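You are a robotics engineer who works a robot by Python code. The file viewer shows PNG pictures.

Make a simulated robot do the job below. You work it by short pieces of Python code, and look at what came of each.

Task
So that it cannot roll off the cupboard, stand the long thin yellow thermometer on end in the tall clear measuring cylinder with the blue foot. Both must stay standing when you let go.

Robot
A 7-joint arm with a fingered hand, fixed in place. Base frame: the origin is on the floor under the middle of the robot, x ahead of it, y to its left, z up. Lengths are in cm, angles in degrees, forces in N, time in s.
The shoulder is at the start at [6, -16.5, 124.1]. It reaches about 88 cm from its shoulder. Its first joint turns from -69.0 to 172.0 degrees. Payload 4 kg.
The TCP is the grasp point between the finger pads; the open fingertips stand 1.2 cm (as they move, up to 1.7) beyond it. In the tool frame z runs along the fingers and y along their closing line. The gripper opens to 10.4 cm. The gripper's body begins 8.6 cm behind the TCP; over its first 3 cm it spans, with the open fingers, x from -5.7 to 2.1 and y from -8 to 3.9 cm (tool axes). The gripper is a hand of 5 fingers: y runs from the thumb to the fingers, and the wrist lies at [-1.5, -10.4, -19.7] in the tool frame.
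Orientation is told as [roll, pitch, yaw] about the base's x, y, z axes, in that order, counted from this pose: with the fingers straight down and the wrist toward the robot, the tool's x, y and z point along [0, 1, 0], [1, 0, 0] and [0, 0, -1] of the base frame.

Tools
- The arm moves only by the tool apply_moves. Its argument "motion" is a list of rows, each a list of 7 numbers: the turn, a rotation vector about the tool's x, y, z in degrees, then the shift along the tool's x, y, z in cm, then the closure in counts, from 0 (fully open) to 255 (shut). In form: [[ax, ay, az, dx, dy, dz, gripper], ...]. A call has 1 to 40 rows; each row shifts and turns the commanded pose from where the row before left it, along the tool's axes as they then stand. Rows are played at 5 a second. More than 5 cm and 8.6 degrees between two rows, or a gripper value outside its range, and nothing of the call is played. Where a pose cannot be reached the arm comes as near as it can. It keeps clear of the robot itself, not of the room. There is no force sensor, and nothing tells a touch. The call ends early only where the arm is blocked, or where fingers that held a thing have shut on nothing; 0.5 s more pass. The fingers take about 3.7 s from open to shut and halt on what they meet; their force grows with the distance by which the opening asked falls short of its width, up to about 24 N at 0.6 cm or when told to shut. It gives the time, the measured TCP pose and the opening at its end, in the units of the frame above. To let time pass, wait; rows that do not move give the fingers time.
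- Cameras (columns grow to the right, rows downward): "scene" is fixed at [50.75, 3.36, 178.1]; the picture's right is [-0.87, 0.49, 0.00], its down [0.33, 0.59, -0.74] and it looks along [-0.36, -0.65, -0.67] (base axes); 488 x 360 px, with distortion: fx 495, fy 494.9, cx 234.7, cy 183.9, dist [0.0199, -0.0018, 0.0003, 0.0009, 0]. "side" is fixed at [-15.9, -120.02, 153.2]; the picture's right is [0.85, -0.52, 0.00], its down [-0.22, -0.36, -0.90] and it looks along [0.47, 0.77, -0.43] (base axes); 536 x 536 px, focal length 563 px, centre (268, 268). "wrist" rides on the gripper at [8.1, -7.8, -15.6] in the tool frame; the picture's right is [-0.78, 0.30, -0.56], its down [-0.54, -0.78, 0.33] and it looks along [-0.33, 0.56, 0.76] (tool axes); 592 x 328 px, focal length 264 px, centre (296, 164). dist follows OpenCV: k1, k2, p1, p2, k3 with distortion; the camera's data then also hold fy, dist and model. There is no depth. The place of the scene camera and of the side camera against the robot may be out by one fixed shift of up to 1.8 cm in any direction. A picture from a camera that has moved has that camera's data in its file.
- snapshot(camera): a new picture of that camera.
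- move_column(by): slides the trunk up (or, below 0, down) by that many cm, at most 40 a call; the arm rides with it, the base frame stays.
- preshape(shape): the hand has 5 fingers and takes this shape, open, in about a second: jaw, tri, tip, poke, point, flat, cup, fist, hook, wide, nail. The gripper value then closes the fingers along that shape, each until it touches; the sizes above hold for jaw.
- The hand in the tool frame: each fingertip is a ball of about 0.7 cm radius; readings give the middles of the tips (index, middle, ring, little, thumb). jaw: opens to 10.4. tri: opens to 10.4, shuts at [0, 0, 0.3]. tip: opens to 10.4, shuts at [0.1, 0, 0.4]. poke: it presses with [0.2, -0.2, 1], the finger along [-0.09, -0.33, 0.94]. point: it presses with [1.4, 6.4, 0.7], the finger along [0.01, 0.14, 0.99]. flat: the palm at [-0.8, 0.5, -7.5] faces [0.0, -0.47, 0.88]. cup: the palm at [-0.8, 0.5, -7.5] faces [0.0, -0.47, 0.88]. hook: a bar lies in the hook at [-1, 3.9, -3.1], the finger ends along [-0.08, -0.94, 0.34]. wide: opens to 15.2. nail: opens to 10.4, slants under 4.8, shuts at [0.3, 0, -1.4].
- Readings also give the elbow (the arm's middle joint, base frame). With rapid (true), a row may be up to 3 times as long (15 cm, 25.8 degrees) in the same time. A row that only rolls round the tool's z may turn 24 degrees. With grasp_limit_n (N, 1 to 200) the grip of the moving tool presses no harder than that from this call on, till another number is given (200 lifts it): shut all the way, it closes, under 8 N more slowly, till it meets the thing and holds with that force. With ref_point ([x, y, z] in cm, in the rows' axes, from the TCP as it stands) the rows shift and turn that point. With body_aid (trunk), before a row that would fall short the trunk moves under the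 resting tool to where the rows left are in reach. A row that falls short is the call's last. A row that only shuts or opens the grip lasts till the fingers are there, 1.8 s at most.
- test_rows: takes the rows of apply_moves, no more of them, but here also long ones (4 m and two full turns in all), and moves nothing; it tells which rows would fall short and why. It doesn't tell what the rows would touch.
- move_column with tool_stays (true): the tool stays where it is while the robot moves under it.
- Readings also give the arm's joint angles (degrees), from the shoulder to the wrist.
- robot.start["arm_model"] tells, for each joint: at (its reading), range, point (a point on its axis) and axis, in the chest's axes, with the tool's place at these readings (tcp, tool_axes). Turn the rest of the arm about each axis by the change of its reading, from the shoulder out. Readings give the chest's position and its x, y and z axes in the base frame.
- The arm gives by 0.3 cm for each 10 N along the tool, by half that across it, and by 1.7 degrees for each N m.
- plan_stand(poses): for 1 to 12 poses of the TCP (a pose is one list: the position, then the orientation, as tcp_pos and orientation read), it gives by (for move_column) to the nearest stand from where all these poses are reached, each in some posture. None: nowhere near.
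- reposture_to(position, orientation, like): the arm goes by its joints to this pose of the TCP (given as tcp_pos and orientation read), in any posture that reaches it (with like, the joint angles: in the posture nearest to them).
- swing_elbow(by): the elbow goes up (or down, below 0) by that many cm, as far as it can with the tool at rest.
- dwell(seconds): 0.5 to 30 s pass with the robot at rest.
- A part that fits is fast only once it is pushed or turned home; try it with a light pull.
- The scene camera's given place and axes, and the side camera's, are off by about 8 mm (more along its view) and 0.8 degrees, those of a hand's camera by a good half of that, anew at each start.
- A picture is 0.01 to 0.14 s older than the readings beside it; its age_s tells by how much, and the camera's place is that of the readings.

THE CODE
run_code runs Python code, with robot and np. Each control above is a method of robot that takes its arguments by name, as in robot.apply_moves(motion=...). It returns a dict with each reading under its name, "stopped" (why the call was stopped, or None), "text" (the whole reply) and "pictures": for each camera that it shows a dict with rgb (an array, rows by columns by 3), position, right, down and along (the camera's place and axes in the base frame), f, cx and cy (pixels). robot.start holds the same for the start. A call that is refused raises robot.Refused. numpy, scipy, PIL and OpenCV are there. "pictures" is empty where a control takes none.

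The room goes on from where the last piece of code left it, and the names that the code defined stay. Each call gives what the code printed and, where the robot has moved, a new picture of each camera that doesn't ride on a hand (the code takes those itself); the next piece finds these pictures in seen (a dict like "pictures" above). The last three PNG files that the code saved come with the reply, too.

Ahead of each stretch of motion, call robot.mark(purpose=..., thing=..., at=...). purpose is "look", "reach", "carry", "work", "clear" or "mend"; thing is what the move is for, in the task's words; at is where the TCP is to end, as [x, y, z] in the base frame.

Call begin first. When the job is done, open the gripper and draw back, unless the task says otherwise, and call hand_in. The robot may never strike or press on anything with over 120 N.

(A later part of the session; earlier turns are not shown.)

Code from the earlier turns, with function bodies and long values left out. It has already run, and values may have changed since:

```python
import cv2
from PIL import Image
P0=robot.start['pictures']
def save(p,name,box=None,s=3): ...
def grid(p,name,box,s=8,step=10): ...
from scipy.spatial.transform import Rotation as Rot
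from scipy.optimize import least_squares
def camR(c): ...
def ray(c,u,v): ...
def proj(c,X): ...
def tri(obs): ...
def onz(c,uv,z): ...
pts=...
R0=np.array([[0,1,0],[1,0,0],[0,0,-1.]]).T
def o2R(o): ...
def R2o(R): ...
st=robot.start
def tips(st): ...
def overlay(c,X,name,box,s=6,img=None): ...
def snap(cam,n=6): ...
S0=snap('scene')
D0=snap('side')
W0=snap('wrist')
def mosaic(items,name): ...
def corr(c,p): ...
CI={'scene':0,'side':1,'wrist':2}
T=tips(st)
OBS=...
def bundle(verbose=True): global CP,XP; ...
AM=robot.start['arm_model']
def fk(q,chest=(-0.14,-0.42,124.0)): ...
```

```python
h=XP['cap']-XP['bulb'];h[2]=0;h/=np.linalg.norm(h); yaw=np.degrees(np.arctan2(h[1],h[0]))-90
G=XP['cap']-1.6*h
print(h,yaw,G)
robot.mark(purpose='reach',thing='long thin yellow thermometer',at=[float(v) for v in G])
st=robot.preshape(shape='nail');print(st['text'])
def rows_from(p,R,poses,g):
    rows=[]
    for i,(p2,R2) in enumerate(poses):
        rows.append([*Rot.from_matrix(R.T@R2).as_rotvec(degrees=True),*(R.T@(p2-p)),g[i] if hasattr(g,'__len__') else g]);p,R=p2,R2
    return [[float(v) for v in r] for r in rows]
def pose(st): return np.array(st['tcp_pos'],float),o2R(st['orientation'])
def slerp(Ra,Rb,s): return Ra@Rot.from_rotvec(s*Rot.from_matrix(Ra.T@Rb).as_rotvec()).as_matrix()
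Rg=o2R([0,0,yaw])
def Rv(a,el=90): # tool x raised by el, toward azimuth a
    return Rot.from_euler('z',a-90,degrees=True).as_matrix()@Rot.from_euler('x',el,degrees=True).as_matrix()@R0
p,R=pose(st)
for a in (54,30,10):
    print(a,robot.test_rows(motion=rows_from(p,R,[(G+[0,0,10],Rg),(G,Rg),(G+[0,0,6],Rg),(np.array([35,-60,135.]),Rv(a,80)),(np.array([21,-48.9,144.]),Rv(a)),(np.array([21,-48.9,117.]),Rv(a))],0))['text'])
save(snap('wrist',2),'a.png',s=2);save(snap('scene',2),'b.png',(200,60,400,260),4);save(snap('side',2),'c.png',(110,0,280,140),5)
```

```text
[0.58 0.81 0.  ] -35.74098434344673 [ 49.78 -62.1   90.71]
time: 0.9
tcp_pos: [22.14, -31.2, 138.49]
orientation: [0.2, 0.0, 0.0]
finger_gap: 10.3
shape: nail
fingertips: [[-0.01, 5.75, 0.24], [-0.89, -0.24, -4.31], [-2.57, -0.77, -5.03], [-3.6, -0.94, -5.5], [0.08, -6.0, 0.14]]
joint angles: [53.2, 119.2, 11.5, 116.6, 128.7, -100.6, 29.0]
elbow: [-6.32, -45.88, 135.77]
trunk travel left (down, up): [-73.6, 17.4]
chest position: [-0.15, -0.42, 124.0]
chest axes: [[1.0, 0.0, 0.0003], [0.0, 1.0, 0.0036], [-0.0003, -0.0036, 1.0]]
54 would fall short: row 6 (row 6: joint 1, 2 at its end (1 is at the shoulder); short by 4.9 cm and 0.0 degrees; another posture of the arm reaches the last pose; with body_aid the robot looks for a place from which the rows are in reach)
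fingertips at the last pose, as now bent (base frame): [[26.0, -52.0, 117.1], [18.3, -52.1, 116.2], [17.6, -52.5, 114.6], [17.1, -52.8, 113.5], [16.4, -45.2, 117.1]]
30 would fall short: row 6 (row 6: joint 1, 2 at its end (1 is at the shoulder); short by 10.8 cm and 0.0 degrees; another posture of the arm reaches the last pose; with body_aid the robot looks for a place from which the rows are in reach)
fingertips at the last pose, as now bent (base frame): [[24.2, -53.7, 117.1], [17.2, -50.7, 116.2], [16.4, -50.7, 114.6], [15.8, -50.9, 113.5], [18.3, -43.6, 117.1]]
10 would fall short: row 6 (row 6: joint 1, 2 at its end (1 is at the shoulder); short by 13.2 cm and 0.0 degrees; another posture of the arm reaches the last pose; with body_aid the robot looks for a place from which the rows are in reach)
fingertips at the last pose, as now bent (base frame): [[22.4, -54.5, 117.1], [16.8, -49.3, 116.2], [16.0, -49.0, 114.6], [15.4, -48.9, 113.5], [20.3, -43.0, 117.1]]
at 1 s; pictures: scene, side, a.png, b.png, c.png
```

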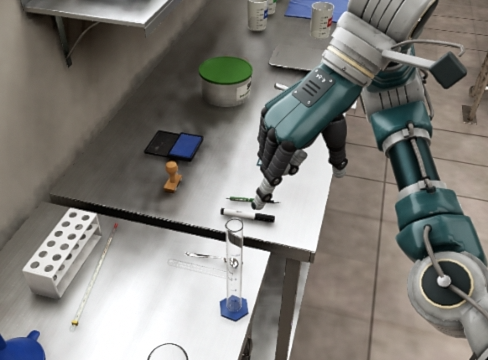

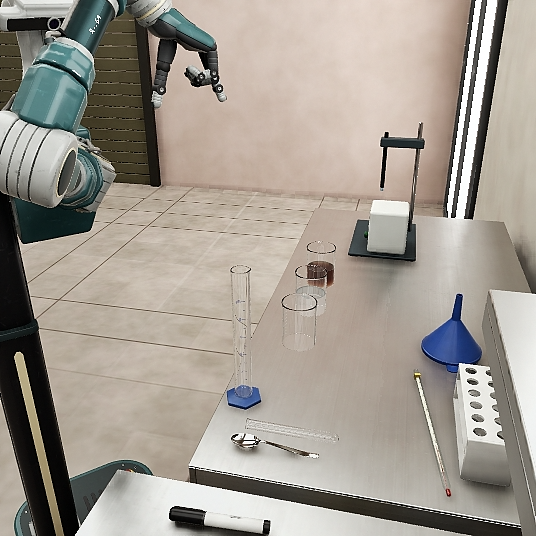

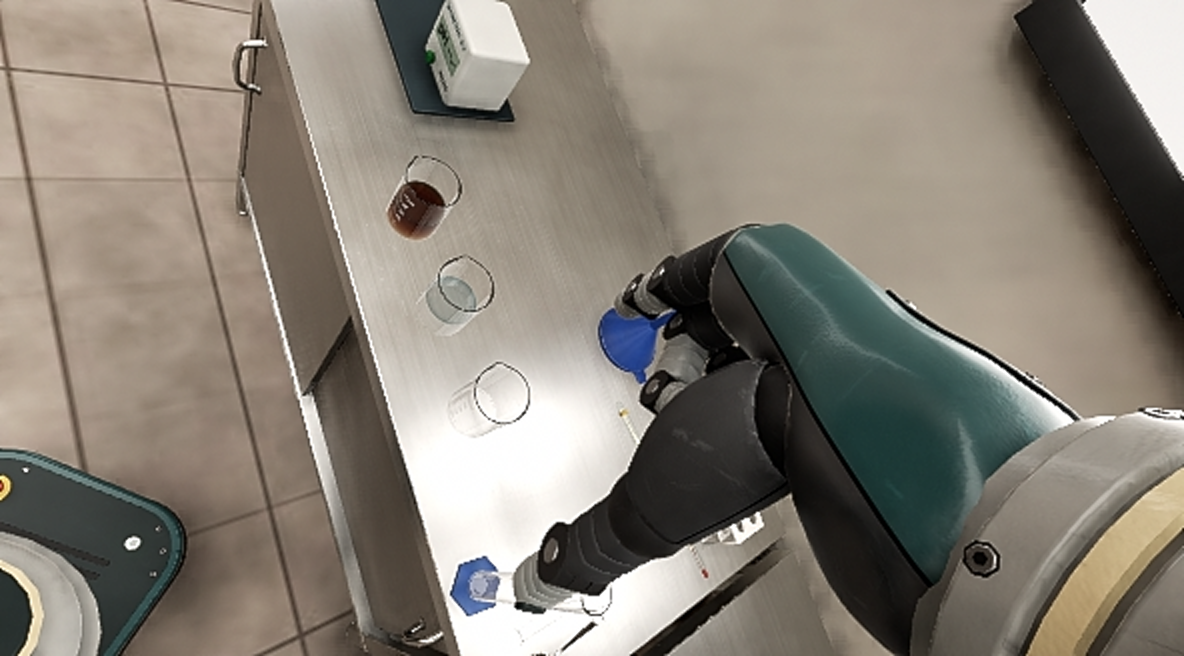

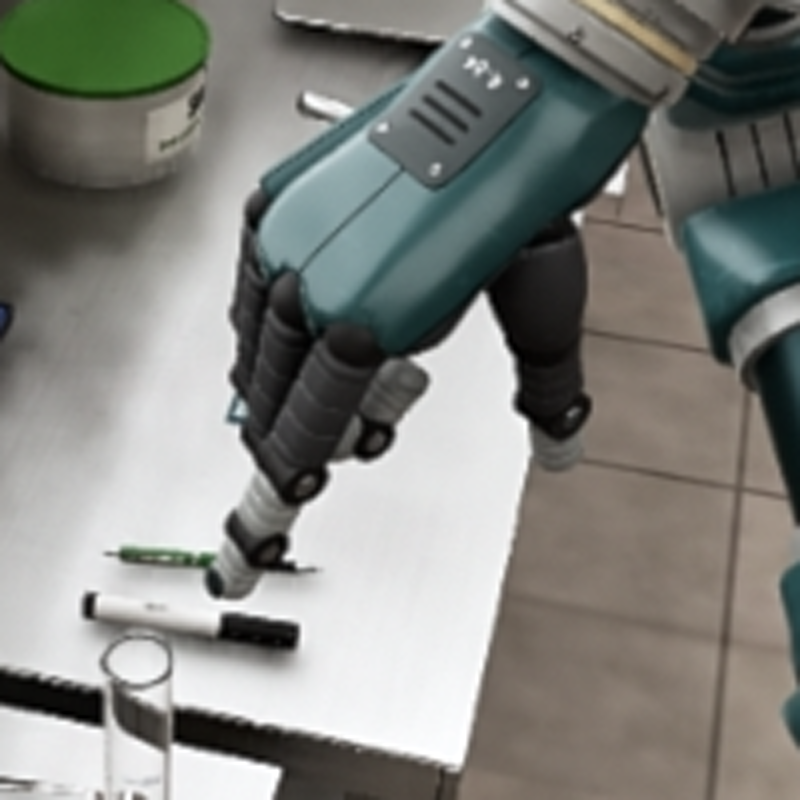

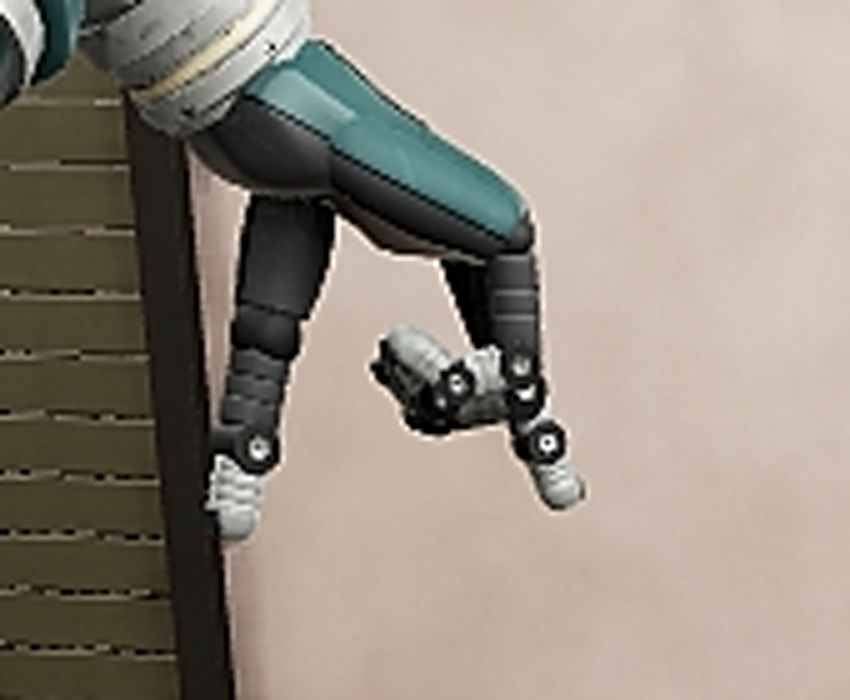

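```python
for tilt in (0,20,35):
  Rg=Rv(yaw+90,-tilt)
  for a in (100,85,70,54,30,0,-30):
    t=robot.test_rows(motion=rows_from(p,R,[(G+[0,0,10],Rg),(G,Rg),(G+[0,0,6],Rg),(np.array([35,-60,135.]),Rv(a,80-tilt)),(np.array([21,-48.9,144.]),Rv(a,90-tilt)),(np.array([21,-48.9,116.]),Rv(a,90-tilt))],0))['text']
    print(tilt,a,t.split('\n')[0][:170])
RNG=np.array(AM['range'])
def ik(p,R,q0,dz=0,w=0.02):
    ch=np.array([-0.14,-0.42,124.0+dz])
    def f(q):
        pp,RR,P=fk(q,ch)
        return np.r_[pp-p,Rot.from_matrix(RR.T@R).as_rotvec(degrees=True)*.5,w*20*((q-RNG.mean(1))/(np.diff(RNG)[:,0]/2))**6]
    s=least_squares(f,np.clip(q0,RNG[:,0]+.1,RNG[:,1]-.1),bounds=(RNG[:,0],RNG[:,1]),max_nfev=60)
    return s.x,np.linalg.norm(s.fun[:6]),fk(s.x,ch)[2][3]
```

```text
0 100 would fall short: row 4, 5, 6 (row 4: joint 6 at its end (1 is at the shoulder); short by 12.1 cm and 27.0 degrees; another posture of the arm reaches the last pose; with
0 85 every row is in reach
0 70 every row is in reach
0 54 would fall short: row 6 (row 6: joint 1, 2 at its end (1 is at the shoulder); short by 5.9 cm and 0.0 degrees; another posture of the arm reaches the last pose; with body
0 30 would fall short: row 6 (row 6: joint 1, 2 at its end (1 is at the shoulder); short by 11.8 cm and 0.0 degrees; another posture of the arm reaches the last pose; with bod
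0 0 would fall short: row 6 (row 6: joint 4 at its end (1 is at the shoulder); short by 18.7 cm and 0.0 degrees; another posture of the arm reaches the last pose; with body_a
0 -30 would fall short: row 5, 6 (row 5: joint 4 at its end (1 is at the shoulder); short by 4.0 cm and 2.0 degrees; the last pose is in reach with the trunk moved by 15.0 cm; 
20 100 would fall short: row 4, 5, 6 (row 4: joint 6 at its end (1 is at the shoulder); short by 8.2 cm and 18.0 degrees; another posture of the arm reaches the last pose; with 
20 85 every row is in reach
20 70 every row is in reach
20 54 every row is in reach
20 30 would fall short: row 6 (row 6: joint 1, 2 at its end (1 is at the shoulder); short by 5.2 cm and 0.0 degrees; another posture of the arm reaches the last pose; with body
20 0 would fall short: row 6 (row 6: joint 2, 4 at its end (1 is at the shoulder); short by 11.8 cm and 0.0 degrees; the last pose is in reach with the trunk moved by 10.0 cm;
20 -30 would fall short: row 6 (row 6: joint 4 at its end (1 is at the shoulder); short by 22.3 cm and 0.0 degrees; the last pose is in reach with the trunk moved by -25.0 cm; w
35 100 would fall short: row 4, 5, 6 (row 4: joint 6 at its end (1 is at the shoulder); short by 4.5 cm and 10.0 degrees; another posture of the arm reaches the last pose; with 
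35 85 every row is in reach
35 70 every row is in reach
35 54 every row is in reach
35 30 would fall short: row 6 (row 6: joint 1, 2 at its end (1 is at the shoulder); short by 0.9 cm and 0.0 degrees; another posture of the arm reaches the last pose; with body
35 0 would fall short: row 6 (row 6: joint 4 at its end (1 is at the shoulder); short by 8.1 cm and 0.0 degrees; the last pose is in reach with the trunk moved by -10.0 cm; wi
35 -30 would fall short: row 6 (row 6: joint 4 at its end (1 is at the shoulder); short by 16.3 cm and 0.0 degrees; the last pose is in reach with the trunk moved by -20.0 cm; w
at 1 s; pictures: scene, side
```

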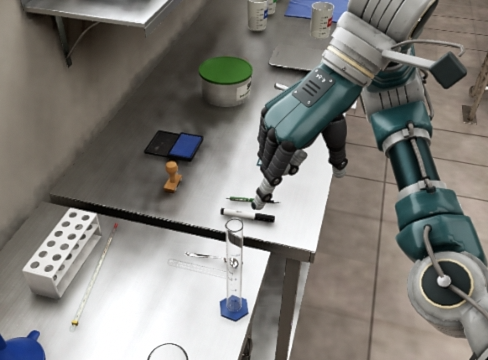

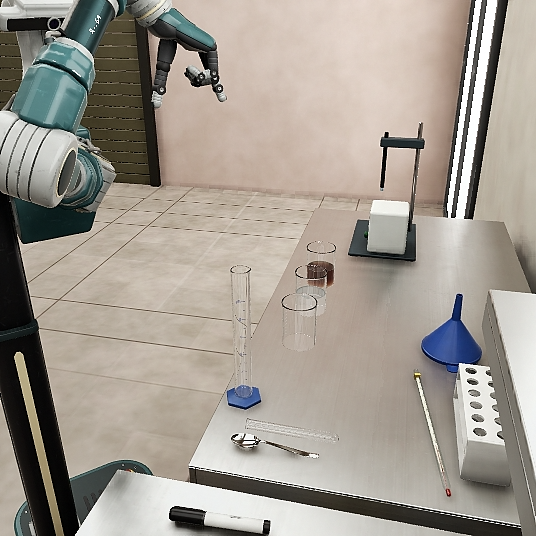

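```python
def segd(a,b,c,d):
    A=a+np.linspace(0,1,40)[:,None]*(b-a);B=c+np.linspace(0,1,26)[:,None]*(d-c)
    return np.linalg.norm(A[:,None]-B[None],axis=2).min()
def armclear(q,dz):
    pp,RR,P=fk(q,np.array([-0.14,-0.42,124+dz]))
    return min(segd(P[i],P[j],XP['cylfoot'],XP['cyltop']) for i,j in((1,3),(3,4),(4,5)))
def track(poses,q,dz):
    out=[];ch=np.array([-0.14,-0.42,124+dz]);q=np.array(q,float)
    for p_,R_ in poses:
        q0=q.copy()
        def f(q):
            pp,RR,P=fk(q,ch);return np.r_[pp-p_,Rot.from_matrix(RR.T@R_).as_rotvec(degrees=True)*.5,.02*(q-q0)]
        s=least_squares(f,np.clip(q,RNG[:,0]+.1,RNG[:,1]-.1),bounds=(RNG[:,0],RNG[:,1]),max_nfev=20);q=s.x
        out.append((q,np.linalg.norm(s.fun[:6]),fk(q,ch)[2][3],armclear(q,dz)))
    return out
def line(pa,Ra,pb,Rb,n,ease=False):
    ss=np.arange(1,n+1)/n
    if ease: ss=0.35*ss+0.65*(3*ss**2-2*ss**3)
    return [(pa+(pb-pa)*s,slerp(Ra,Rb,s)) for s in ss]
for tilt in (0,20):
  for dz in (0,10,17):
    Rg=Rv(yaw+90,-tilt); Gt=G-Rg@[0.3,0,-1]
    o=track(line(p+[0,0,dz],R,Gt,Rg,12),st['joint angles'],dz)[-1]
    # whole elbow circle
    sh=np.array([5.9,-16.5,124+dz]);wr=Gt+Rg@[-1.5,-10.4,-19.7];ax=(wr-sh)/np.linalg.norm(wr-sh)
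    cl=[]
    for a in range(-90,91,30):
        e=sh+Rot.from_rotvec(ax*np.radians(a)).apply(o[2]-sh)
        cl.append((round(e[2]),round(min(segd(sh,e,XP['cylfoot'],XP['cyltop']),segd(e,wr,XP['cylfoot'],XP['cyltop'])))))
    print(tilt,dz,o,round(np.linalg.norm(wr-sh),1),cl)
```

```text
0 0 (array([ 54.6 ,  82.68, -75.75,  73.08,  67.21, -37.15,  40.96]), np.float64(0.02502782749114362), array([ 11.26, -49.96, 120.95]), np.float64(5.3739038531849435)) 55.5 [(133, 16), (133, 13), (129, 8), (121, 4), (112, 3), (104, 1), (100, 6)]
0 10 (array([ 52.57,  73.64, -87.59,  61.37,  66.07, -23.75,  46.58]), np.float64(0.06950966902459772), array([ 15.06, -48.56, 127.24]), np.float64(7.85902809160256)) 58.9 [(134, 17), (135, 15), (133, 11), (127, 7), (120, 2), (114, 1), (109, 5)]
0 17 (array([ 49.72,  64.28, -94.83,  48.18,  71.45, -14.42,  46.12]), np.float64(0.2540482270792106), array([ 18.39, -46.28, 130.32]), np.float64(9.833351543437127)) 62.1 [(133, 16), (135, 15), (134, 13), (130, 10), (125, 6), (120, 3), (116, 5)]
20 0 (array([ 48.99,  76.85, -65.47,  76.29,  42.84, -56.37,  46.29]), np.float64(0.0218178835674259), array([ 13.6 , -49.19, 118.55]), np.float64(2.3831198597196854)) 54.4 [(134, 18), (133, 14), (127, 8), (119, 2), (109, 1), (102, 5), (98, 12)]
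20 10 (array([ 48.27,  68.75, -77.36,  64.52,  38.65, -44.89,  55.34]), np.float64(0.03458182785087355), array([ 16.72, -47.49, 125.07]), np.float64(6.545781203101283)) 58.0 [(135, 20), (135, 17), (131, 12), (125, 7), (118, 2), (111, 6), (107, 11)]
20 17 (array([ 46.81,  60.09, -84.17,  51.06,  37.51, -36.08,  60.25]), np.float64(0.06492116967423962), array([ 19.63, -45.  , 128.51]), np.float64(9.672971892750263)) 61.3 [(134, 19), (135, 17), (133, 14), (129, 10), (123, 6), (118, 7), (115, 10)]
at 1 s; pictures: none, as the robot has not moved
```

```python
TILT=18
Rg=Rv(yaw+90,-TILT)
def brief(st): 
    dz=st['chest position'][2]-124
    print(st['stopped'],'t',st['time'],st['tcp_pos'],st['orientation'],'gap',st['finger_gap'],'\n tips',st['fingertips'],'\n q',st['joint angles'],'elbow',st['elbow'],'dz',round(dz,1),'arm-cyl',round(armclear(st['joint angles'],dz),1))
p,R=pose(st)
M=np.array([42.,-53.5,121]);RM=slerp(R,Rg,.85)
poses=line(p,R,M,RM,12,True)
print(track(poses,st['joint angles'],0)[-1])
rows=rows_from(p,R,poses,np.linspace(14,160,12))
t=robot.test_rows(motion=rows)['text'];print(t)
if t.startswith('every'):
    st=robot.apply_moves(motion=rows);brief(st)
    st=robot.move_column(by=15,tool_stays=True);brief(st)
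    st1=st;S1=snap('scene',4);D1=snap('side',4);W1=snap('wrist',4)
    grid(W1,'a.png',(100,0,500,328),4,20)
```

```text
(array([ 25.96, 100.94,  -6.  , 103.4 ,  71.11, -87.21,  33.39]), np.float64(0.04054600019258171), array([  4.94, -49.87, 130.66]), np.float64(20.184601978848026))
every row is in reach
fingertips at the last pose, as now bent (base frame): [[47.1, -56.4, 120.7], [42.0, -53.0, 125.5], [41.0, -54.0, 126.6], [40.4, -54.7, 127.4], [37.0, -50.5, 121.0]]
None t 4.8 [42.0, -53.35, 121.06] [-15.7, 0.8, -30.2] gap 3.94 
 tips [[0.17, 2.56, -1.38], [-0.91, -0.3, -4.67], [-2.47, -0.6, -5.57], [-3.73, -0.9, -6.18], [0.16, -2.7, -1.47]] 
 q [25.1, 99.4, -3.0, 104.5, 69.6, -90.2, 33.3] elbow [5.55, -49.95, 129.95] dz 0.1 arm-cyl 19.8
None t 7.5 [42.22, -53.34, 121.2] [-15.7, 0.8, -30.1] gap 3.94 
 tips [[0.17, 2.56, -1.38], [-0.91, -0.3, -4.67], [-2.47, -0.6, -5.57], [-3.73, -0.9, -6.18], [0.16, -2.7, -1.47]] 
 q [32.1, 103.1, -37.9, 112.0, 60.3, -67.0, 49.5] elbow [3.73, -50.05, 145.46] dz 15.1 arm-cyl 28.0
at 8 s; pictures: scene, side, a.png
```

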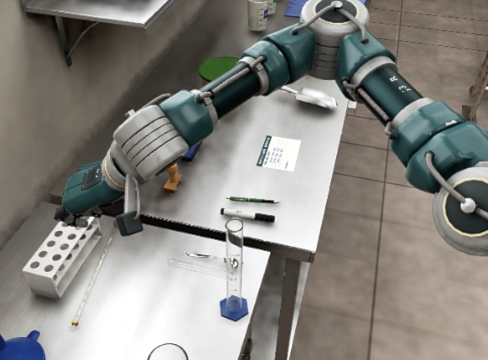

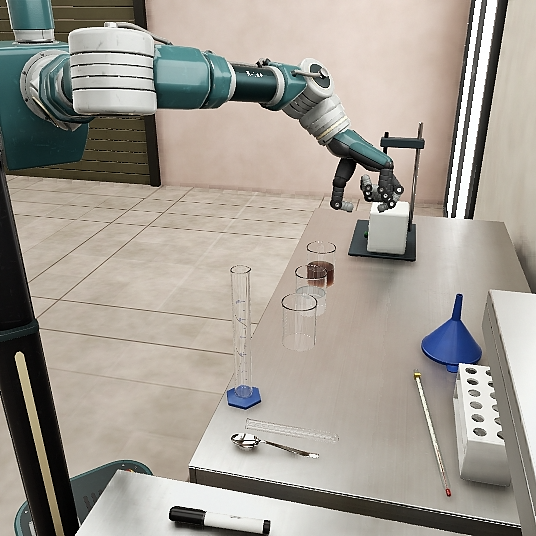

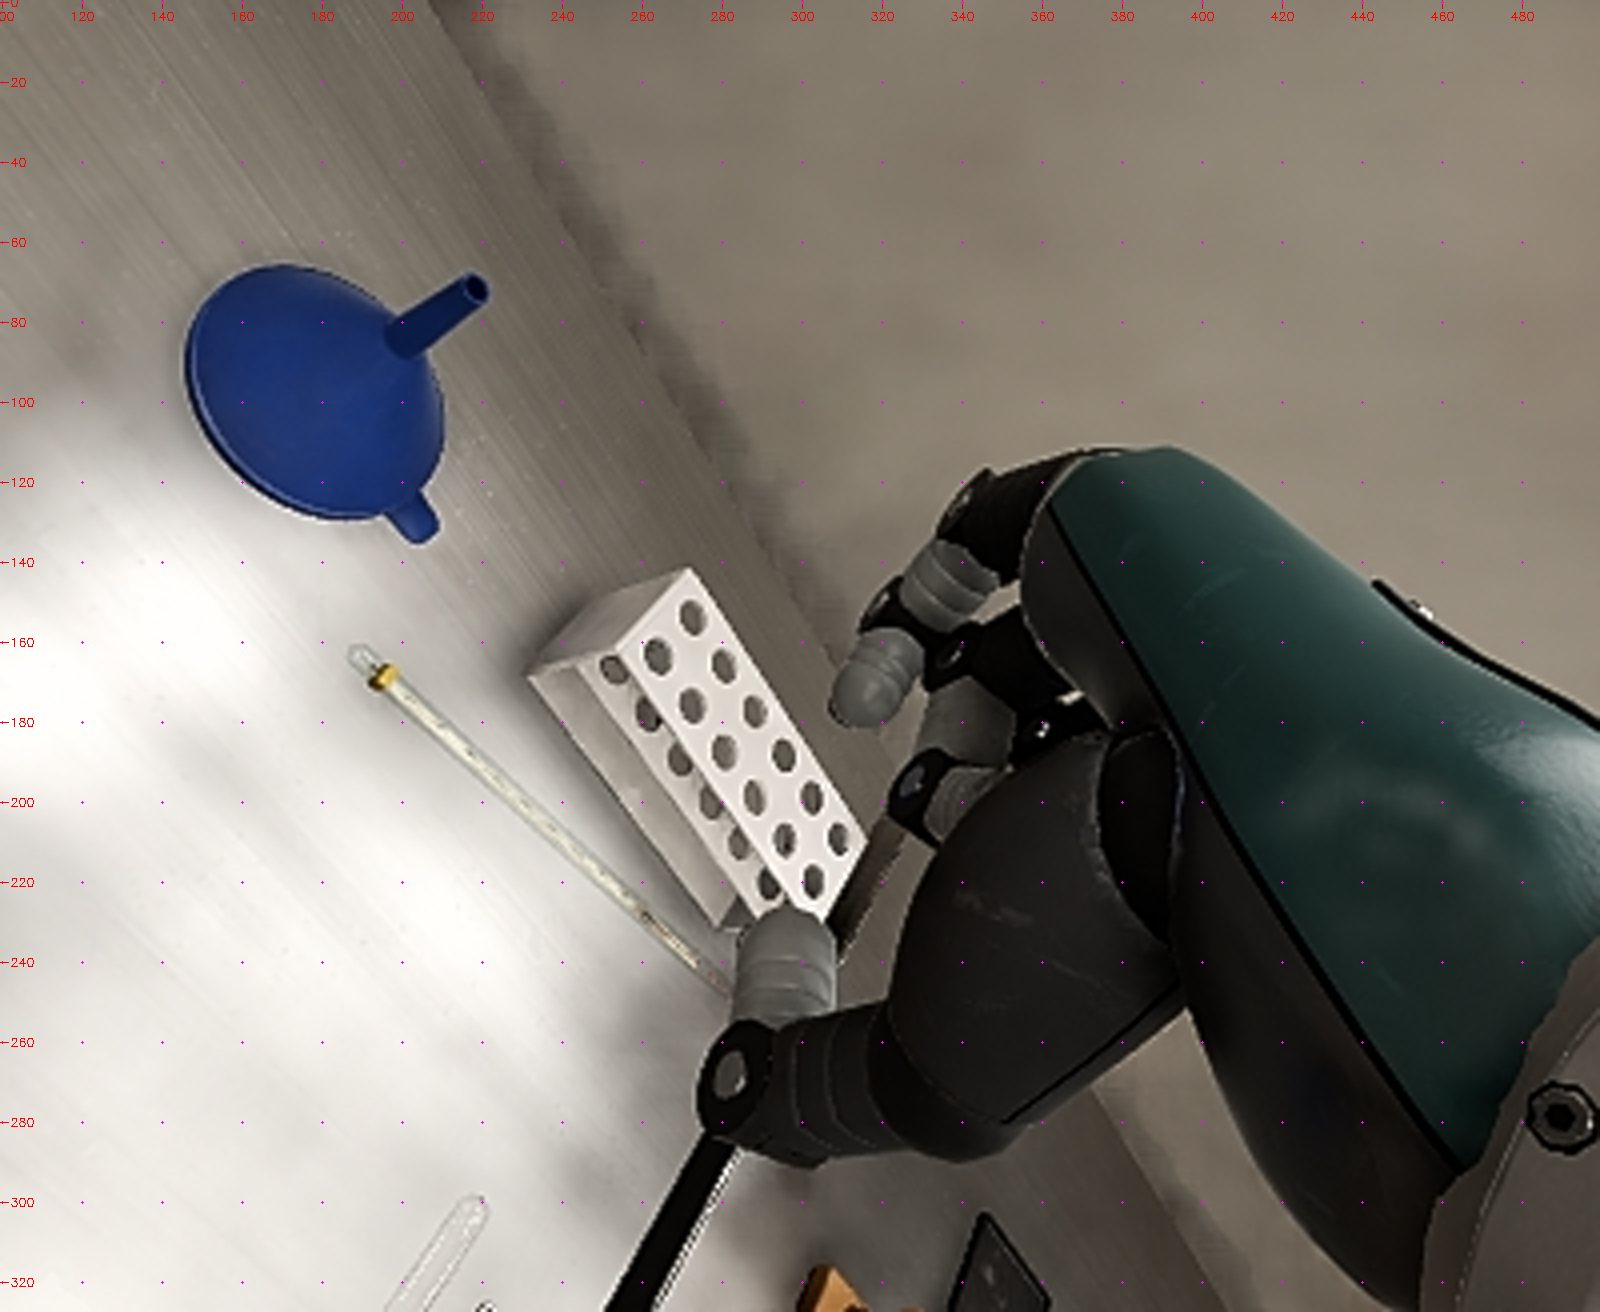

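```python
OBS+=[('wrist',W1,'cap',(195,169),.6),('wrist',W1,'rack_b_far',(231.5,168.5),1),('wrist',W1,'rack_t_far',(253,162),1),('wrist',W1,'rack_b_near',(279,231),1),('wrist',W1,'funneltab',(206,132),1.5),('wrist',W1,'tubeend',(219.5,299),1.5),
('wrist',W1,'funneltip',(218.3,71.5),.7),('side',D0,'funneltip',(459,294),.7)]
bundle()
def C(n,c): return corr(c,CP[n])
overlay(C('side',D1),tips(st1),'a.png',(320,160,420,230),10)
overlay(C('scene',S1),tips(st1),'b.png',(40,180,130,245),10)
h=XP['cap']-XP['bulb'];h[2]=0;h/=np.linalg.norm(h); yaw=np.degrees(np.arctan2(h[1],h[0]))-90
G=XP['cap']-1.6*h;Rg=Rv(yaw+90,-TILT);PIN=np.array([0.2,-0.05,-1.42])
p,R=pose(st)
for o in track(line(p,R,G-Rg@PIN,Rg,6),st['joint angles'],15.1): print(o)
```

```text
{'scene': array([ 0.74,  0.24,  0.49, -0.53, -0.02,  0.36]), 'side': array([-0.95,  0.2 , -0.31,  0.22,  0.27, -0.12]), 'wrist': array([-0.25,  0.15, -0.57, -0.01, -0.27,  0.06])} cost 8.928521313912999
beaker [ 39.02 -39.44  99.19] [0.22 0.21 0.32]
beaker2 [ 48.85 -29.58  99.39] [0.29 0.25 0.36]
beaker3 [ 58.89 -19.8   99.36] [0.4  0.31 0.42]
bulb [ 34.87 -83.2   90.33] [0.18 0.27 0.36]
cap [ 50.82 -60.99  90.5 ] [0.17 0.2  0.36]
corner [  6.04 -58.59  89.7 ] [0.23 0.26 0.37]
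cylfoot [ 20.93 -49.01  90.29] [0.12 0.14 0.31]
cyltop [ 20.94 -49.   114.84] [0.1  0.14 0.17]
funneltab [ 58.13 -62.81  90.2 ] [0.24 0.26 0.4 ]
funneltip [ 63.24 -57.77 102.46] [0.26 0.22 0.31]
rack_b_far [ 51.85 -68.82  90.12] [0.2  0.26 0.39]
rack_b_near [ 38.97 -81.91  89.89] [0.2  0.29 0.38]
rack_t_far [ 52.01 -68.56  97.21] [0.19 0.26 0.34]
rack_t_near [ 38.74 -82.03  97.27] [0.21 0.3  0.36]
spoonend [ 23.76 -67.55  89.9 ] [0.22 0.26 0.38]
tubeend [ 28.32 -66.63  90.41] [0.18 0.23 0.36]
(array([ 28.97,  97.12, -41.05, 105.8 ,  53.82, -62.77,  50.97]), np.float64(0.012341752896318073), array([  5.79, -50.36, 142.55]), np.float64(23.654932856092888))
(array([ 26.71,  90.85, -43.28,  99.48,  47.58, -59.65,  52.42]), np.float64(0.012375927091287323), array([  7.57, -50.49, 139.15]), np.float64(19.471497031853755))
(array([ 25.53,  83.78, -44.98,  91.47,  42.05, -56.53,  52.59]), np.float64(0.014133011986108626), array([  9.35, -50.13, 135.29]), np.float64(15.410238288059762))
(array([ 25.6 ,  76.13, -46.47,  81.57,  37.35, -52.79,  51.59]), np.float64(0.01863925621548558), array([ 11.25, -49.16, 131.24]), np.float64(11.531118820088086))
(array([ 27.06,  67.87, -47.92,  69.24,  33.6 , -47.89,  49.45]), np.float64(0.02747499263330107), array([ 13.52, -47.45, 127.24]), np.float64(7.899591022214055))
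(array([ 30.35,  58.51, -49.47,  52.97,  31.23, -40.99,  45.65]), np.float64(0.04954380672849835), array([ 16.63, -44.73, 123.46]), np.float64(5.148256342989596))
at 8 s; pictures: a.png, b.png
```

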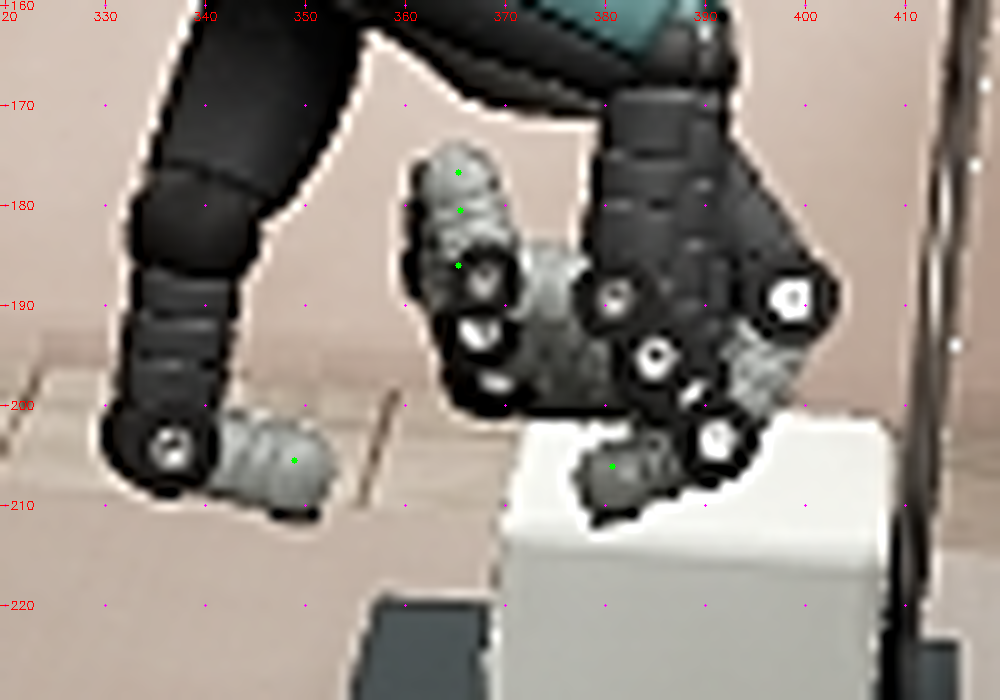

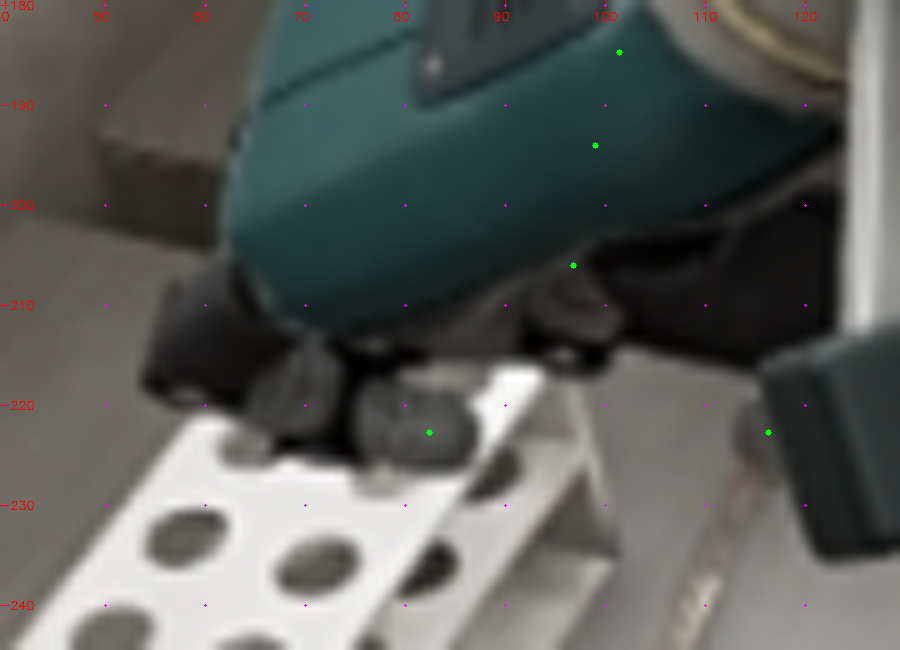

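```python
T=tips(st1)
OBS+=[('side',D1,T[4],(349.2,206.3),.6),('side',D1,T[0],(380.8,207),.6),('side',D1,T[3],(365.5,177.5),.8),('scene',S1,T[0],(82.7,222.3),.7),('wrist',W1,T[0],(316,173),1),('wrist',W1,T[4],(296,237.5),1.5)]
bundle(False);print(XP['cap'],XP['bulb'],XP['cyltop'])
def swing(q,by,dz):
    ch=np.array([-0.14,-0.42,124+dz]);p_,R_,P=fk(q,ch);q=np.array(q,float);z0=P[3][2]
    for b in np.linspace(0,by,6)[1:]:
        q0=q.copy()
        def f(q):
            pp,RR,P=fk(q,ch);return np.r_[pp-p_,Rot.from_matrix(RR.T@R_).as_rotvec(degrees=True)*.5,.002*(q-q0),.3*(P[3][2]-z0-b)]
        q=least_squares(f,q,bounds=(RNG[:,0],RNG[:,1]),max_nfev=20).x
    return q
Gt=G-Rg@PIN
for by in (8,12,16,19):
    q=swing(st['joint angles'],by,15.1)
    o=track(line(p,R,Gt,Rg,8),q,15.1)[-1]
    print(by,q,fk(q,np.array([0,0,139.]))[2][3],'\n  ',o)
    A=np.array([21,-49,145.]);RA=Rv(60,90-TILT)
    o2=track(line(Gt,Rg,np.array([36,-65,125]),RA,10)+line(np.array([36,-65,125]),RA,A,RA,6),o[0],15.1)[-1];print('  ',o2)
    print('  ',track(line(A,RA,A-[0,0,28],RA,8),o2[0],15.1)[-1])
```

```text
[ 50.84 -60.92  90.66] [ 34.96 -83.12  90.49] [ 20.98 -49.01 114.94]
8 [  8.   116.27 -26.3  112.    66.04 -52.62  57.88] [  5.82 -46.88 153.52] 
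   (array([ 22.89,  53.41, -29.53,  52.94,  24.42, -44.24,  36.51]), np.float64(0.04154048676925042), array([ 15.67, -43.25, 120.52]), np.float64(3.4037205687390073))
   (array([-40.67,  50.07, 106.2 , 100.43, 123.6 , -93.53,  45.  ]), np.float64(0.01421784922961857), array([ -7.8 , -43.84, 124.18]), np.float64(30.40153893655304))
   (array([-29.53,  23.23,  80.54,  95.35, 111.1 , -93.  ,   8.31]), np.float64(0.007979408467377146), array([ -8.84, -31.8 , 112.54]), np.float64(22.291915115890674))
12 [  0.29 124.16 -26.11 112.    68.58 -44.05  62.67] [  7.73 -44.62 157.52] 
   (array([-66.  , 119.34,   0.05,  81.19,  32.03, -22.4 , 108.67]), np.float64(10.102426689623632), array([ 21.91, -46.1 , 144.19]), np.float64(15.893451027350919))
   (array([-13.56, 147.  , -99.68,  98.15,  72.28, 115.  , 118.04]), np.float64(1.3388975332914899), array([ 11.99, -36.55, 165.97]), np.float64(40.510459871636726))
   (array([-16.82, 113.64, -87.11,  95.32,  70.84,  95.16,  91.2 ]), np.float64(0.006794178370800859), array([  9.39, -48.38, 150.53]), np.float64(22.811874442312842))
16 [ -7.42 133.68 -27.96 112.    70.65 -33.46  68.93] [ 10.72 -41.21 161.52] 
   (array([-66.  , 119.34,   0.04,  81.19,  32.03, -22.39, 108.67]), np.float64(10.102425945228115), array([ 21.92, -46.09, 144.19]), np.float64(15.89421169488314))
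   (array([-13.56, 147.  , -99.68,  98.15,  72.28, 115.  , 118.04]), np.float64(1.3388975297749102), array([ 11.99, -36.55, 165.97]), np.float64(40.51045975608555))
   (array([-16.82, 113.64, -87.11,  95.32,  70.84,  95.16,  91.2 ]), np.float64(0.006794177801893346), array([  9.39, -48.38, 150.53]), np.float64(22.81187450167326))
19 [-14.9  143.56 -31.38 112.    70.47 -22.12  77.49] [ 14.55 -37.   164.51] 
   (array([-66.  , 119.34,   0.05,  81.19,  32.03, -22.4 , 108.67]), np.float64(10.10242617812424), array([ 21.91, -46.1 , 144.19]), np.float64(15.893634892629253))
   (array([-13.56, 147.  , -99.68,  98.15,  72.28, 115.  , 118.04]), np.float64(1.3388975157093292), array([ 11.99, -36.55, 165.97]), np.float64(40.51045934899406))
   (array([-16.82, 113.64, -87.11,  95.32,  70.84,  95.16,  91.2 ]), np.float64(0.006794178306658434), array([  9.39, -48.38, 150.53]), np.float64(22.811874457552037))
at 8 s; pictures: none, as the robot has not moved
```

```python
h=XP['cap']-XP['bulb'];h[2]=0;h/=np.linalg.norm(h); yaw=np.degrees(np.arctan2(h[1],h[0]))-90
G=XP['cap']-1.6*h
for TILT in (0,10,18):
  Rg=Rv(yaw+90,-TILT);Gt=G-Rg@PIN
  M2=Gt+[-.5,.5,14]
  o=track(line(p,R,M2,Rg,5),st['joint angles'],15.1)[-1];print('TILT',TILT,o)
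  for by in (6,10):
    q=swing(o[0],by,15.1)
    o1=track(line(M2,Rg,Gt,Rg,5),q,15.1)[-1]
    print(by,q,'\n  ',o1)
    A=np.array([21,-49,145.]);RA=Rv(65,90-TILT)
    o2=track(line(Gt,Rg,np.array([36,-65,125]),RA,10)+line(np.array([36,-65,125]),RA,A,RA,6),o1[0],15.1);print('  ',o2[-1],min(x[3] for x in o2))
    print('  ',track(line(A,RA,A-[0,0,28],RA,8),o2[-1][0],15.1)[-1])
```

```text
TILT 0 (array([ 27.51,  79.92, -44.98,  73.23,  62.23, -39.46,  39.83]), np.float64(0.034259033190238306), array([ 10.53, -49.72, 133.41]), np.float64(14.788250674369666))
6 [ 102.01   79.78 -135.98   73.22   71.3   -27.51   49.09] 
   (array([  72.79,   61.11, -137.82,   50.24,   81.01,   -4.8 ,   59.51]), np.float64(0.15014172229651235), array([ 22.25, -45.62, 132.62]), np.float64(12.516419661848014))
   (array([-57.96,  43.03,  98.42,  98.15, 150.11, -77.3 ,  33.21]), np.float64(0.015251632902942154), array([-14.19, -41.17, 127.02]), np.float64(33.695599157837975)) 11.579102273146338
   (array([-41.18,  28.83,  66.05,  83.92, 138.65, -85.9 ,  -0.16]), np.float64(0.010805265567317058), array([-12.54, -34.56, 116.93]), np.float64(22.221898768342182))
10 [ 109.77   77.73 -147.     73.09   73.31  -25.19   50.67] 
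   (array([  75.77,   59.21, -145.76,   50.2 ,   80.02,   -2.24,   65.78]), np.float64(0.14155400919711822), array([ 23.27, -45.13, 133.13]), np.float64(13.149564782933838))
   (array([ 64.5 , 142.34, -85.57,  98.12,  22.73,  74.23, 165.78]), np.float64(0.01233661584344188), array([-17.24, -38.79, 150.43]), np.float64(36.23246580635845)) 12.957102072538273
   (array([  91.86,  125.48, -134.83,   83.91,   17.72,   76.17,  135.37]), np.float64(0.021724134924034844), array([-12.64, -44.99, 137.24]), np.float64(22.30651823234601))
TILT 10 (array([ 28.89,  76.98, -43.36,  75.31,  48.74, -49.15,  43.13]), np.float64(0.022326254934155177), array([ 11.5 , -49.32, 132.09]), np.float64(14.000890690883715))
6 [  88.23   79.2  -117.88   75.3    56.54  -39.11   54.09] 
   (array([  66.59,   62.4 , -120.57,   52.5 ,   55.23,  -20.01,   69.11]), np.float64(0.019790708495757547), array([ 21.32, -45.83, 131.45]), np.float64(11.92740517075063))
   (array([119.07, 134.21, -76.45,  97.13, 144.55, -81.35,  32.03]), np.float64(0.014312014423959617), array([-13.85, -42.24, 128.81]), np.float64(35.36775285167168)) 12.48251993738515
   (array([ 127.3 ,  147.  , -115.45,   88.  ,  142.2 ,  -78.26,   -7.85]), np.float64(0.014780925622064687), array([-15.5 , -36.57, 121.85]), np.float64(22.6238090087559))
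10 [ 109.23   74.79 -147.     75.27   60.17  -33.43   60.  ] 
   (array([  75.97,   58.33, -141.73,   52.49,   56.32,  -14.58,   81.39]), np.float64(0.020893968365360775), array([ 23.83, -44.78, 133.14]), np.float64(13.875676876262254))
   (array([119.07, 134.21, -76.45,  97.13, 144.55, -81.35,  32.03]), np.float64(0.014312014922355325), array([-13.85, -42.24, 128.81]), np.float64(35.36775546554128)) 13.812332797947711
   (array([ 127.3 ,  147.  , -115.45,   88.  ,  142.2 ,  -78.26,   -7.85]), np.float64(0.014780929033957751), array([-15.5 , -36.57, 121.85]), np.float64(22.623809008674936))
TILT 18 (array([ 30.41,  74.14, -43.05,  76.19,  39.79, -56.65,  43.38]), np.float64(0.020818950086748375), array([ 12.51, -48.84, 130.86]), np.float64(13.155885413003276))
6 [  78.01   77.64 -105.18   76.18   48.1   -47.99   54.69] 
   (array([  60.98,   61.68, -108.57,   53.27,   45.57,  -30.89,   67.31]), np.float64(0.01731261506698825), array([ 21.13, -45.54, 130.06]), np.float64(11.294082008312028))
   (array([108.1 , 134.05, -71.82,  96.86, 146.1 , -80.48,  25.81]), np.float64(0.013113797451348589), array([-15.48, -42.26, 132.92]), np.float64(38.23897069720537)) 11.995037412321992
   (array([ 125.38,  147.  , -112.34,   91.76,  136.37,  -76.39,   -7.56]), np.float64(0.013718492084183909), array([-16.11, -36.6 , 122.67]), np.float64(22.870853850146975))
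10 [ 106.16   72.53 -144.14   76.18   53.42  -40.82   63.04] 
   (array([  75.94,   56.32, -140.91,   53.28,   51.96,  -23.39,   81.66]), np.float64(0.02130202636322683), array([ 24.8 , -44.09, 132.9 ]), np.float64(14.618440314903461))
   (array([108.13, 134.04, -71.82,  96.86, 146.08, -80.49,  25.83]), np.float64(0.013115441542349995), array([-15.48, -42.26, 132.91]), np.float64(38.2346903416336)) 14.400015587802521
   (array([ 125.38,  147.  , -112.34,   91.76,  136.37,  -76.39,   -7.56]), np.float64(0.013825211602300734), array([-16.11, -36.6 , 122.67]), np.float64(22.870863194790964))
at 8 s; pictures: none, as the robot has not moved
```

```python
TILT=18;Rg=Rv(yaw+90,-TILT);Gt=G-Rg@PIN;M2=Gt+[-.5,.5,14]
robot.mark(purpose='reach',thing='long thin yellow thermometer',at=[float(v) for v in Gt])
p,R=pose(st)
rows=rows_from(p,R,line(p,R,M2,Rg,8,True),np.linspace(166,200,8))
st=robot.apply_moves(motion=rows);brief(st);print(M2,R2o(Rg))
st=robot.swing_elbow(by=9);brief(st)
st2=st;S2=snap('scene',4);D2=snap('side',4);W2=snap('wrist',4)
overlay(C('wrist',W2),[XP['cap'],XP['bulb'],XP['rack_b_far'],XP['rack_t_far'],XP['funneltip']],'a.png',(140,0,420,328),4)
```

```text
None t 10.3 [48.86, -62.25, 103.31] [-17.7, 0.0, -35.6] gap 2.21 
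 tips [[0.36, 1.78, -1.24], [-0.86, -0.41, -4.82], [-2.52, -0.71, -5.57], [-3.73, -0.9, -6.18], [0.22, -1.92, -1.51]] 
 q [28.6, 75.1, -41.4, 78.3, 39.4, -57.4, 44.6] elbow [11.9, -48.97, 130.93] dz 15.0 arm-cyl 13.3
[ 49.08 -62.26 103.37] [-18.     0.   -35.58]
None t 12.7 [48.85, -62.28, 103.31] [-17.7, 0.0, -35.7] gap 2.21 
 tips [[0.36, 1.78, -1.24], [-0.86, -0.41, -4.82], [-2.52, -0.71, -5.57], [-3.73, -0.9, -6.18], [0.22, -1.92, -1.51]] 
 q [93.8, 77.1, -125.1, 78.1, 49.1, -45.9, 59.4] elbow [15.08, -49.38, 138.84] dz 15.2 arm-cyl 18.1
at 13 s; pictures: scene, side, a.png
```

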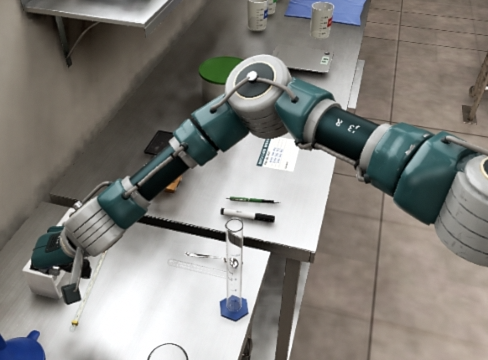

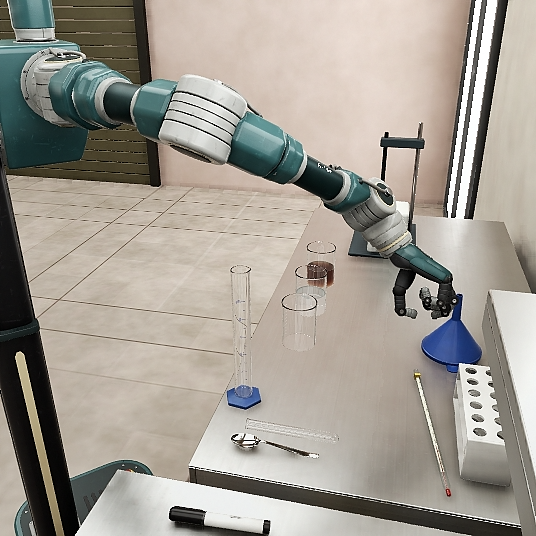

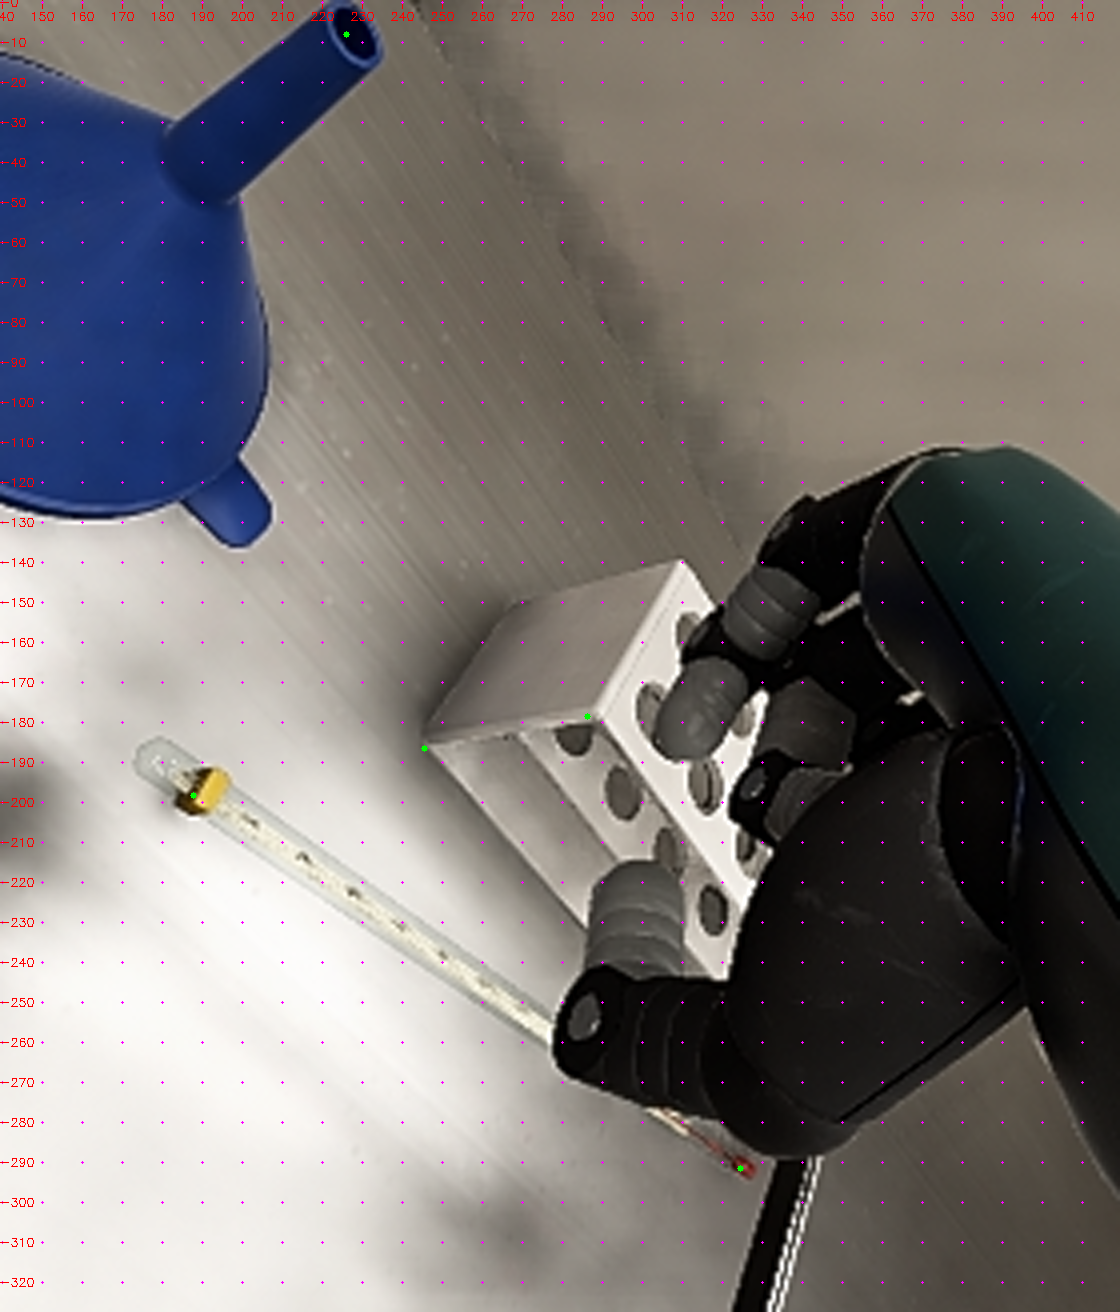

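```python
T=tips(st2)
OBS+=[('wrist',W2,'cap',(190,197.3),.6),('wrist',W2,'bulb',(325,291),.7),('wrist',W2,'rack_b_far',(246,185.5),1),('wrist',W2,'rack_t_far',(288.5,177),1),('wrist',W2,'funneltip',(228,7.7),1),('wrist',W2,T[0],(312.3,180.5),1),('wrist',W2,T[4],(299,225.5),1.5)]
bundle()
h=XP['cap']-XP['bulb'];h[2]=0;h/=np.linalg.norm(h); yaw=np.degrees(np.arctan2(h[1],h[0]))-90
PIN=np.array([0.29,-0.05,-1.4])
G=XP['cap']-1.4*h;Rg=Rv(yaw+90,-TILT);Gt=G-Rg@PIN
p,R=pose(st)
print(track(line(p,R,Gt,Rg,4),st['joint angles'],15.1)[-1])
rows=rows_from(p,R,line(p,R,Gt+[0,0,3.2],Rg,7,True),200)
st=robot.apply_moves(motion=rows);brief(st);print(Gt,R2o(Rg))
st3=st;S3=snap('scene',4);D3=snap('side',4);W3=snap('wrist',4)
overlay(C('wrist',W3),[XP['cap'],G,*tips(st)[[0,4]]],'a.png',(220,140,360,280),7)
overlay(C('side',D3),[XP['cap'],G,*tips(st)[[0,4]]],'b.png',(380,330,470,410),10)
```

```text
{'scene': array([ 0.81,  0.37,  0.44, -0.64,  0.06,  0.39]), 'side': array([-0.99,  0.03, -0.2 ,  0.27,  0.23, -0.  ]), 'wrist': array([-0.3 ,  0.33, -0.76, -0.24, -0.41,  0.03])} cost 27.65433450097801
beaker [ 39.06 -39.46  99.29] [0.18 0.18 0.22]
beaker2 [ 48.92 -29.58  99.47] [0.25 0.21 0.28]
beaker3 [ 58.99 -19.76  99.43] [0.34 0.25 0.34]
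bulb [ 34.96 -83.17  90.5 ] [0.11 0.13 0.14]
cap [ 50.85 -61.    90.68] [0.08 0.11 0.15]
corner [  6.11 -58.64  89.85] [0.18 0.23 0.24]
cylfoot [ 20.96 -49.04  90.41] [0.08 0.1  0.15]
cyltop [ 20.96 -49.03 114.91] [0.08 0.09 0.09]
funneltab [ 58.17 -62.79  90.36] [0.16 0.19 0.24]
funneltip [ 63.23 -57.73 102.59] [0.16 0.14 0.15]
rack_b_far [ 51.93 -68.78  90.25] [0.11 0.17 0.2 ]
rack_b_near [ 39.03 -81.89  90.07] [0.16 0.17 0.21]
rack_t_far [ 52.07 -68.55  97.42] [0.1  0.17 0.16]
rack_t_near [ 38.8  -82.    97.46] [0.17 0.17 0.2 ]
spoonend [ 23.82 -67.57  90.06] [0.19 0.2  0.24]
tubeend [ 28.37 -66.63  90.56] [0.15 0.17 0.21]
big wrist [ 44.72 -54.17 122.45] (316, 173) [ 2.07 -1.52]
big wrist [ 50.72 -62.73 104.38] (312.3, 180.5) [-3.28  2.99]
big wrist [ 47.68 -60.62 104.68] (299, 225.5) [-0.91  4.22]
(array([  69.92,   59.39, -126.37,   53.27,   49.38,  -27.19,   74.37]), np.float64(0.024132896484552593), array([ 23.03, -44.94, 131.71]), np.float64(13.2019719900643))
None t 14.5 [49.78, -62.72, 92.59] [-18.0, 0.1, -35.7] gap 2.21 
 tips [[0.36, 1.78, -1.24], [-0.86, -0.41, -4.82], [-2.52, -0.71, -5.57], [-3.73, -0.9, -6.18], [0.22, -1.92, -1.51]] 
 q [73.7, 65.4, -121.7, 61.8, 46.3, -33.5, 70.8] elbow [20.91, -46.6, 134.01] dz 15.1 arm-cyl 13.9
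[ 49.66 -62.74  89.43] [-18.     0.   -35.62]
at 14 s; pictures: scene, side, a.png, b.png
```

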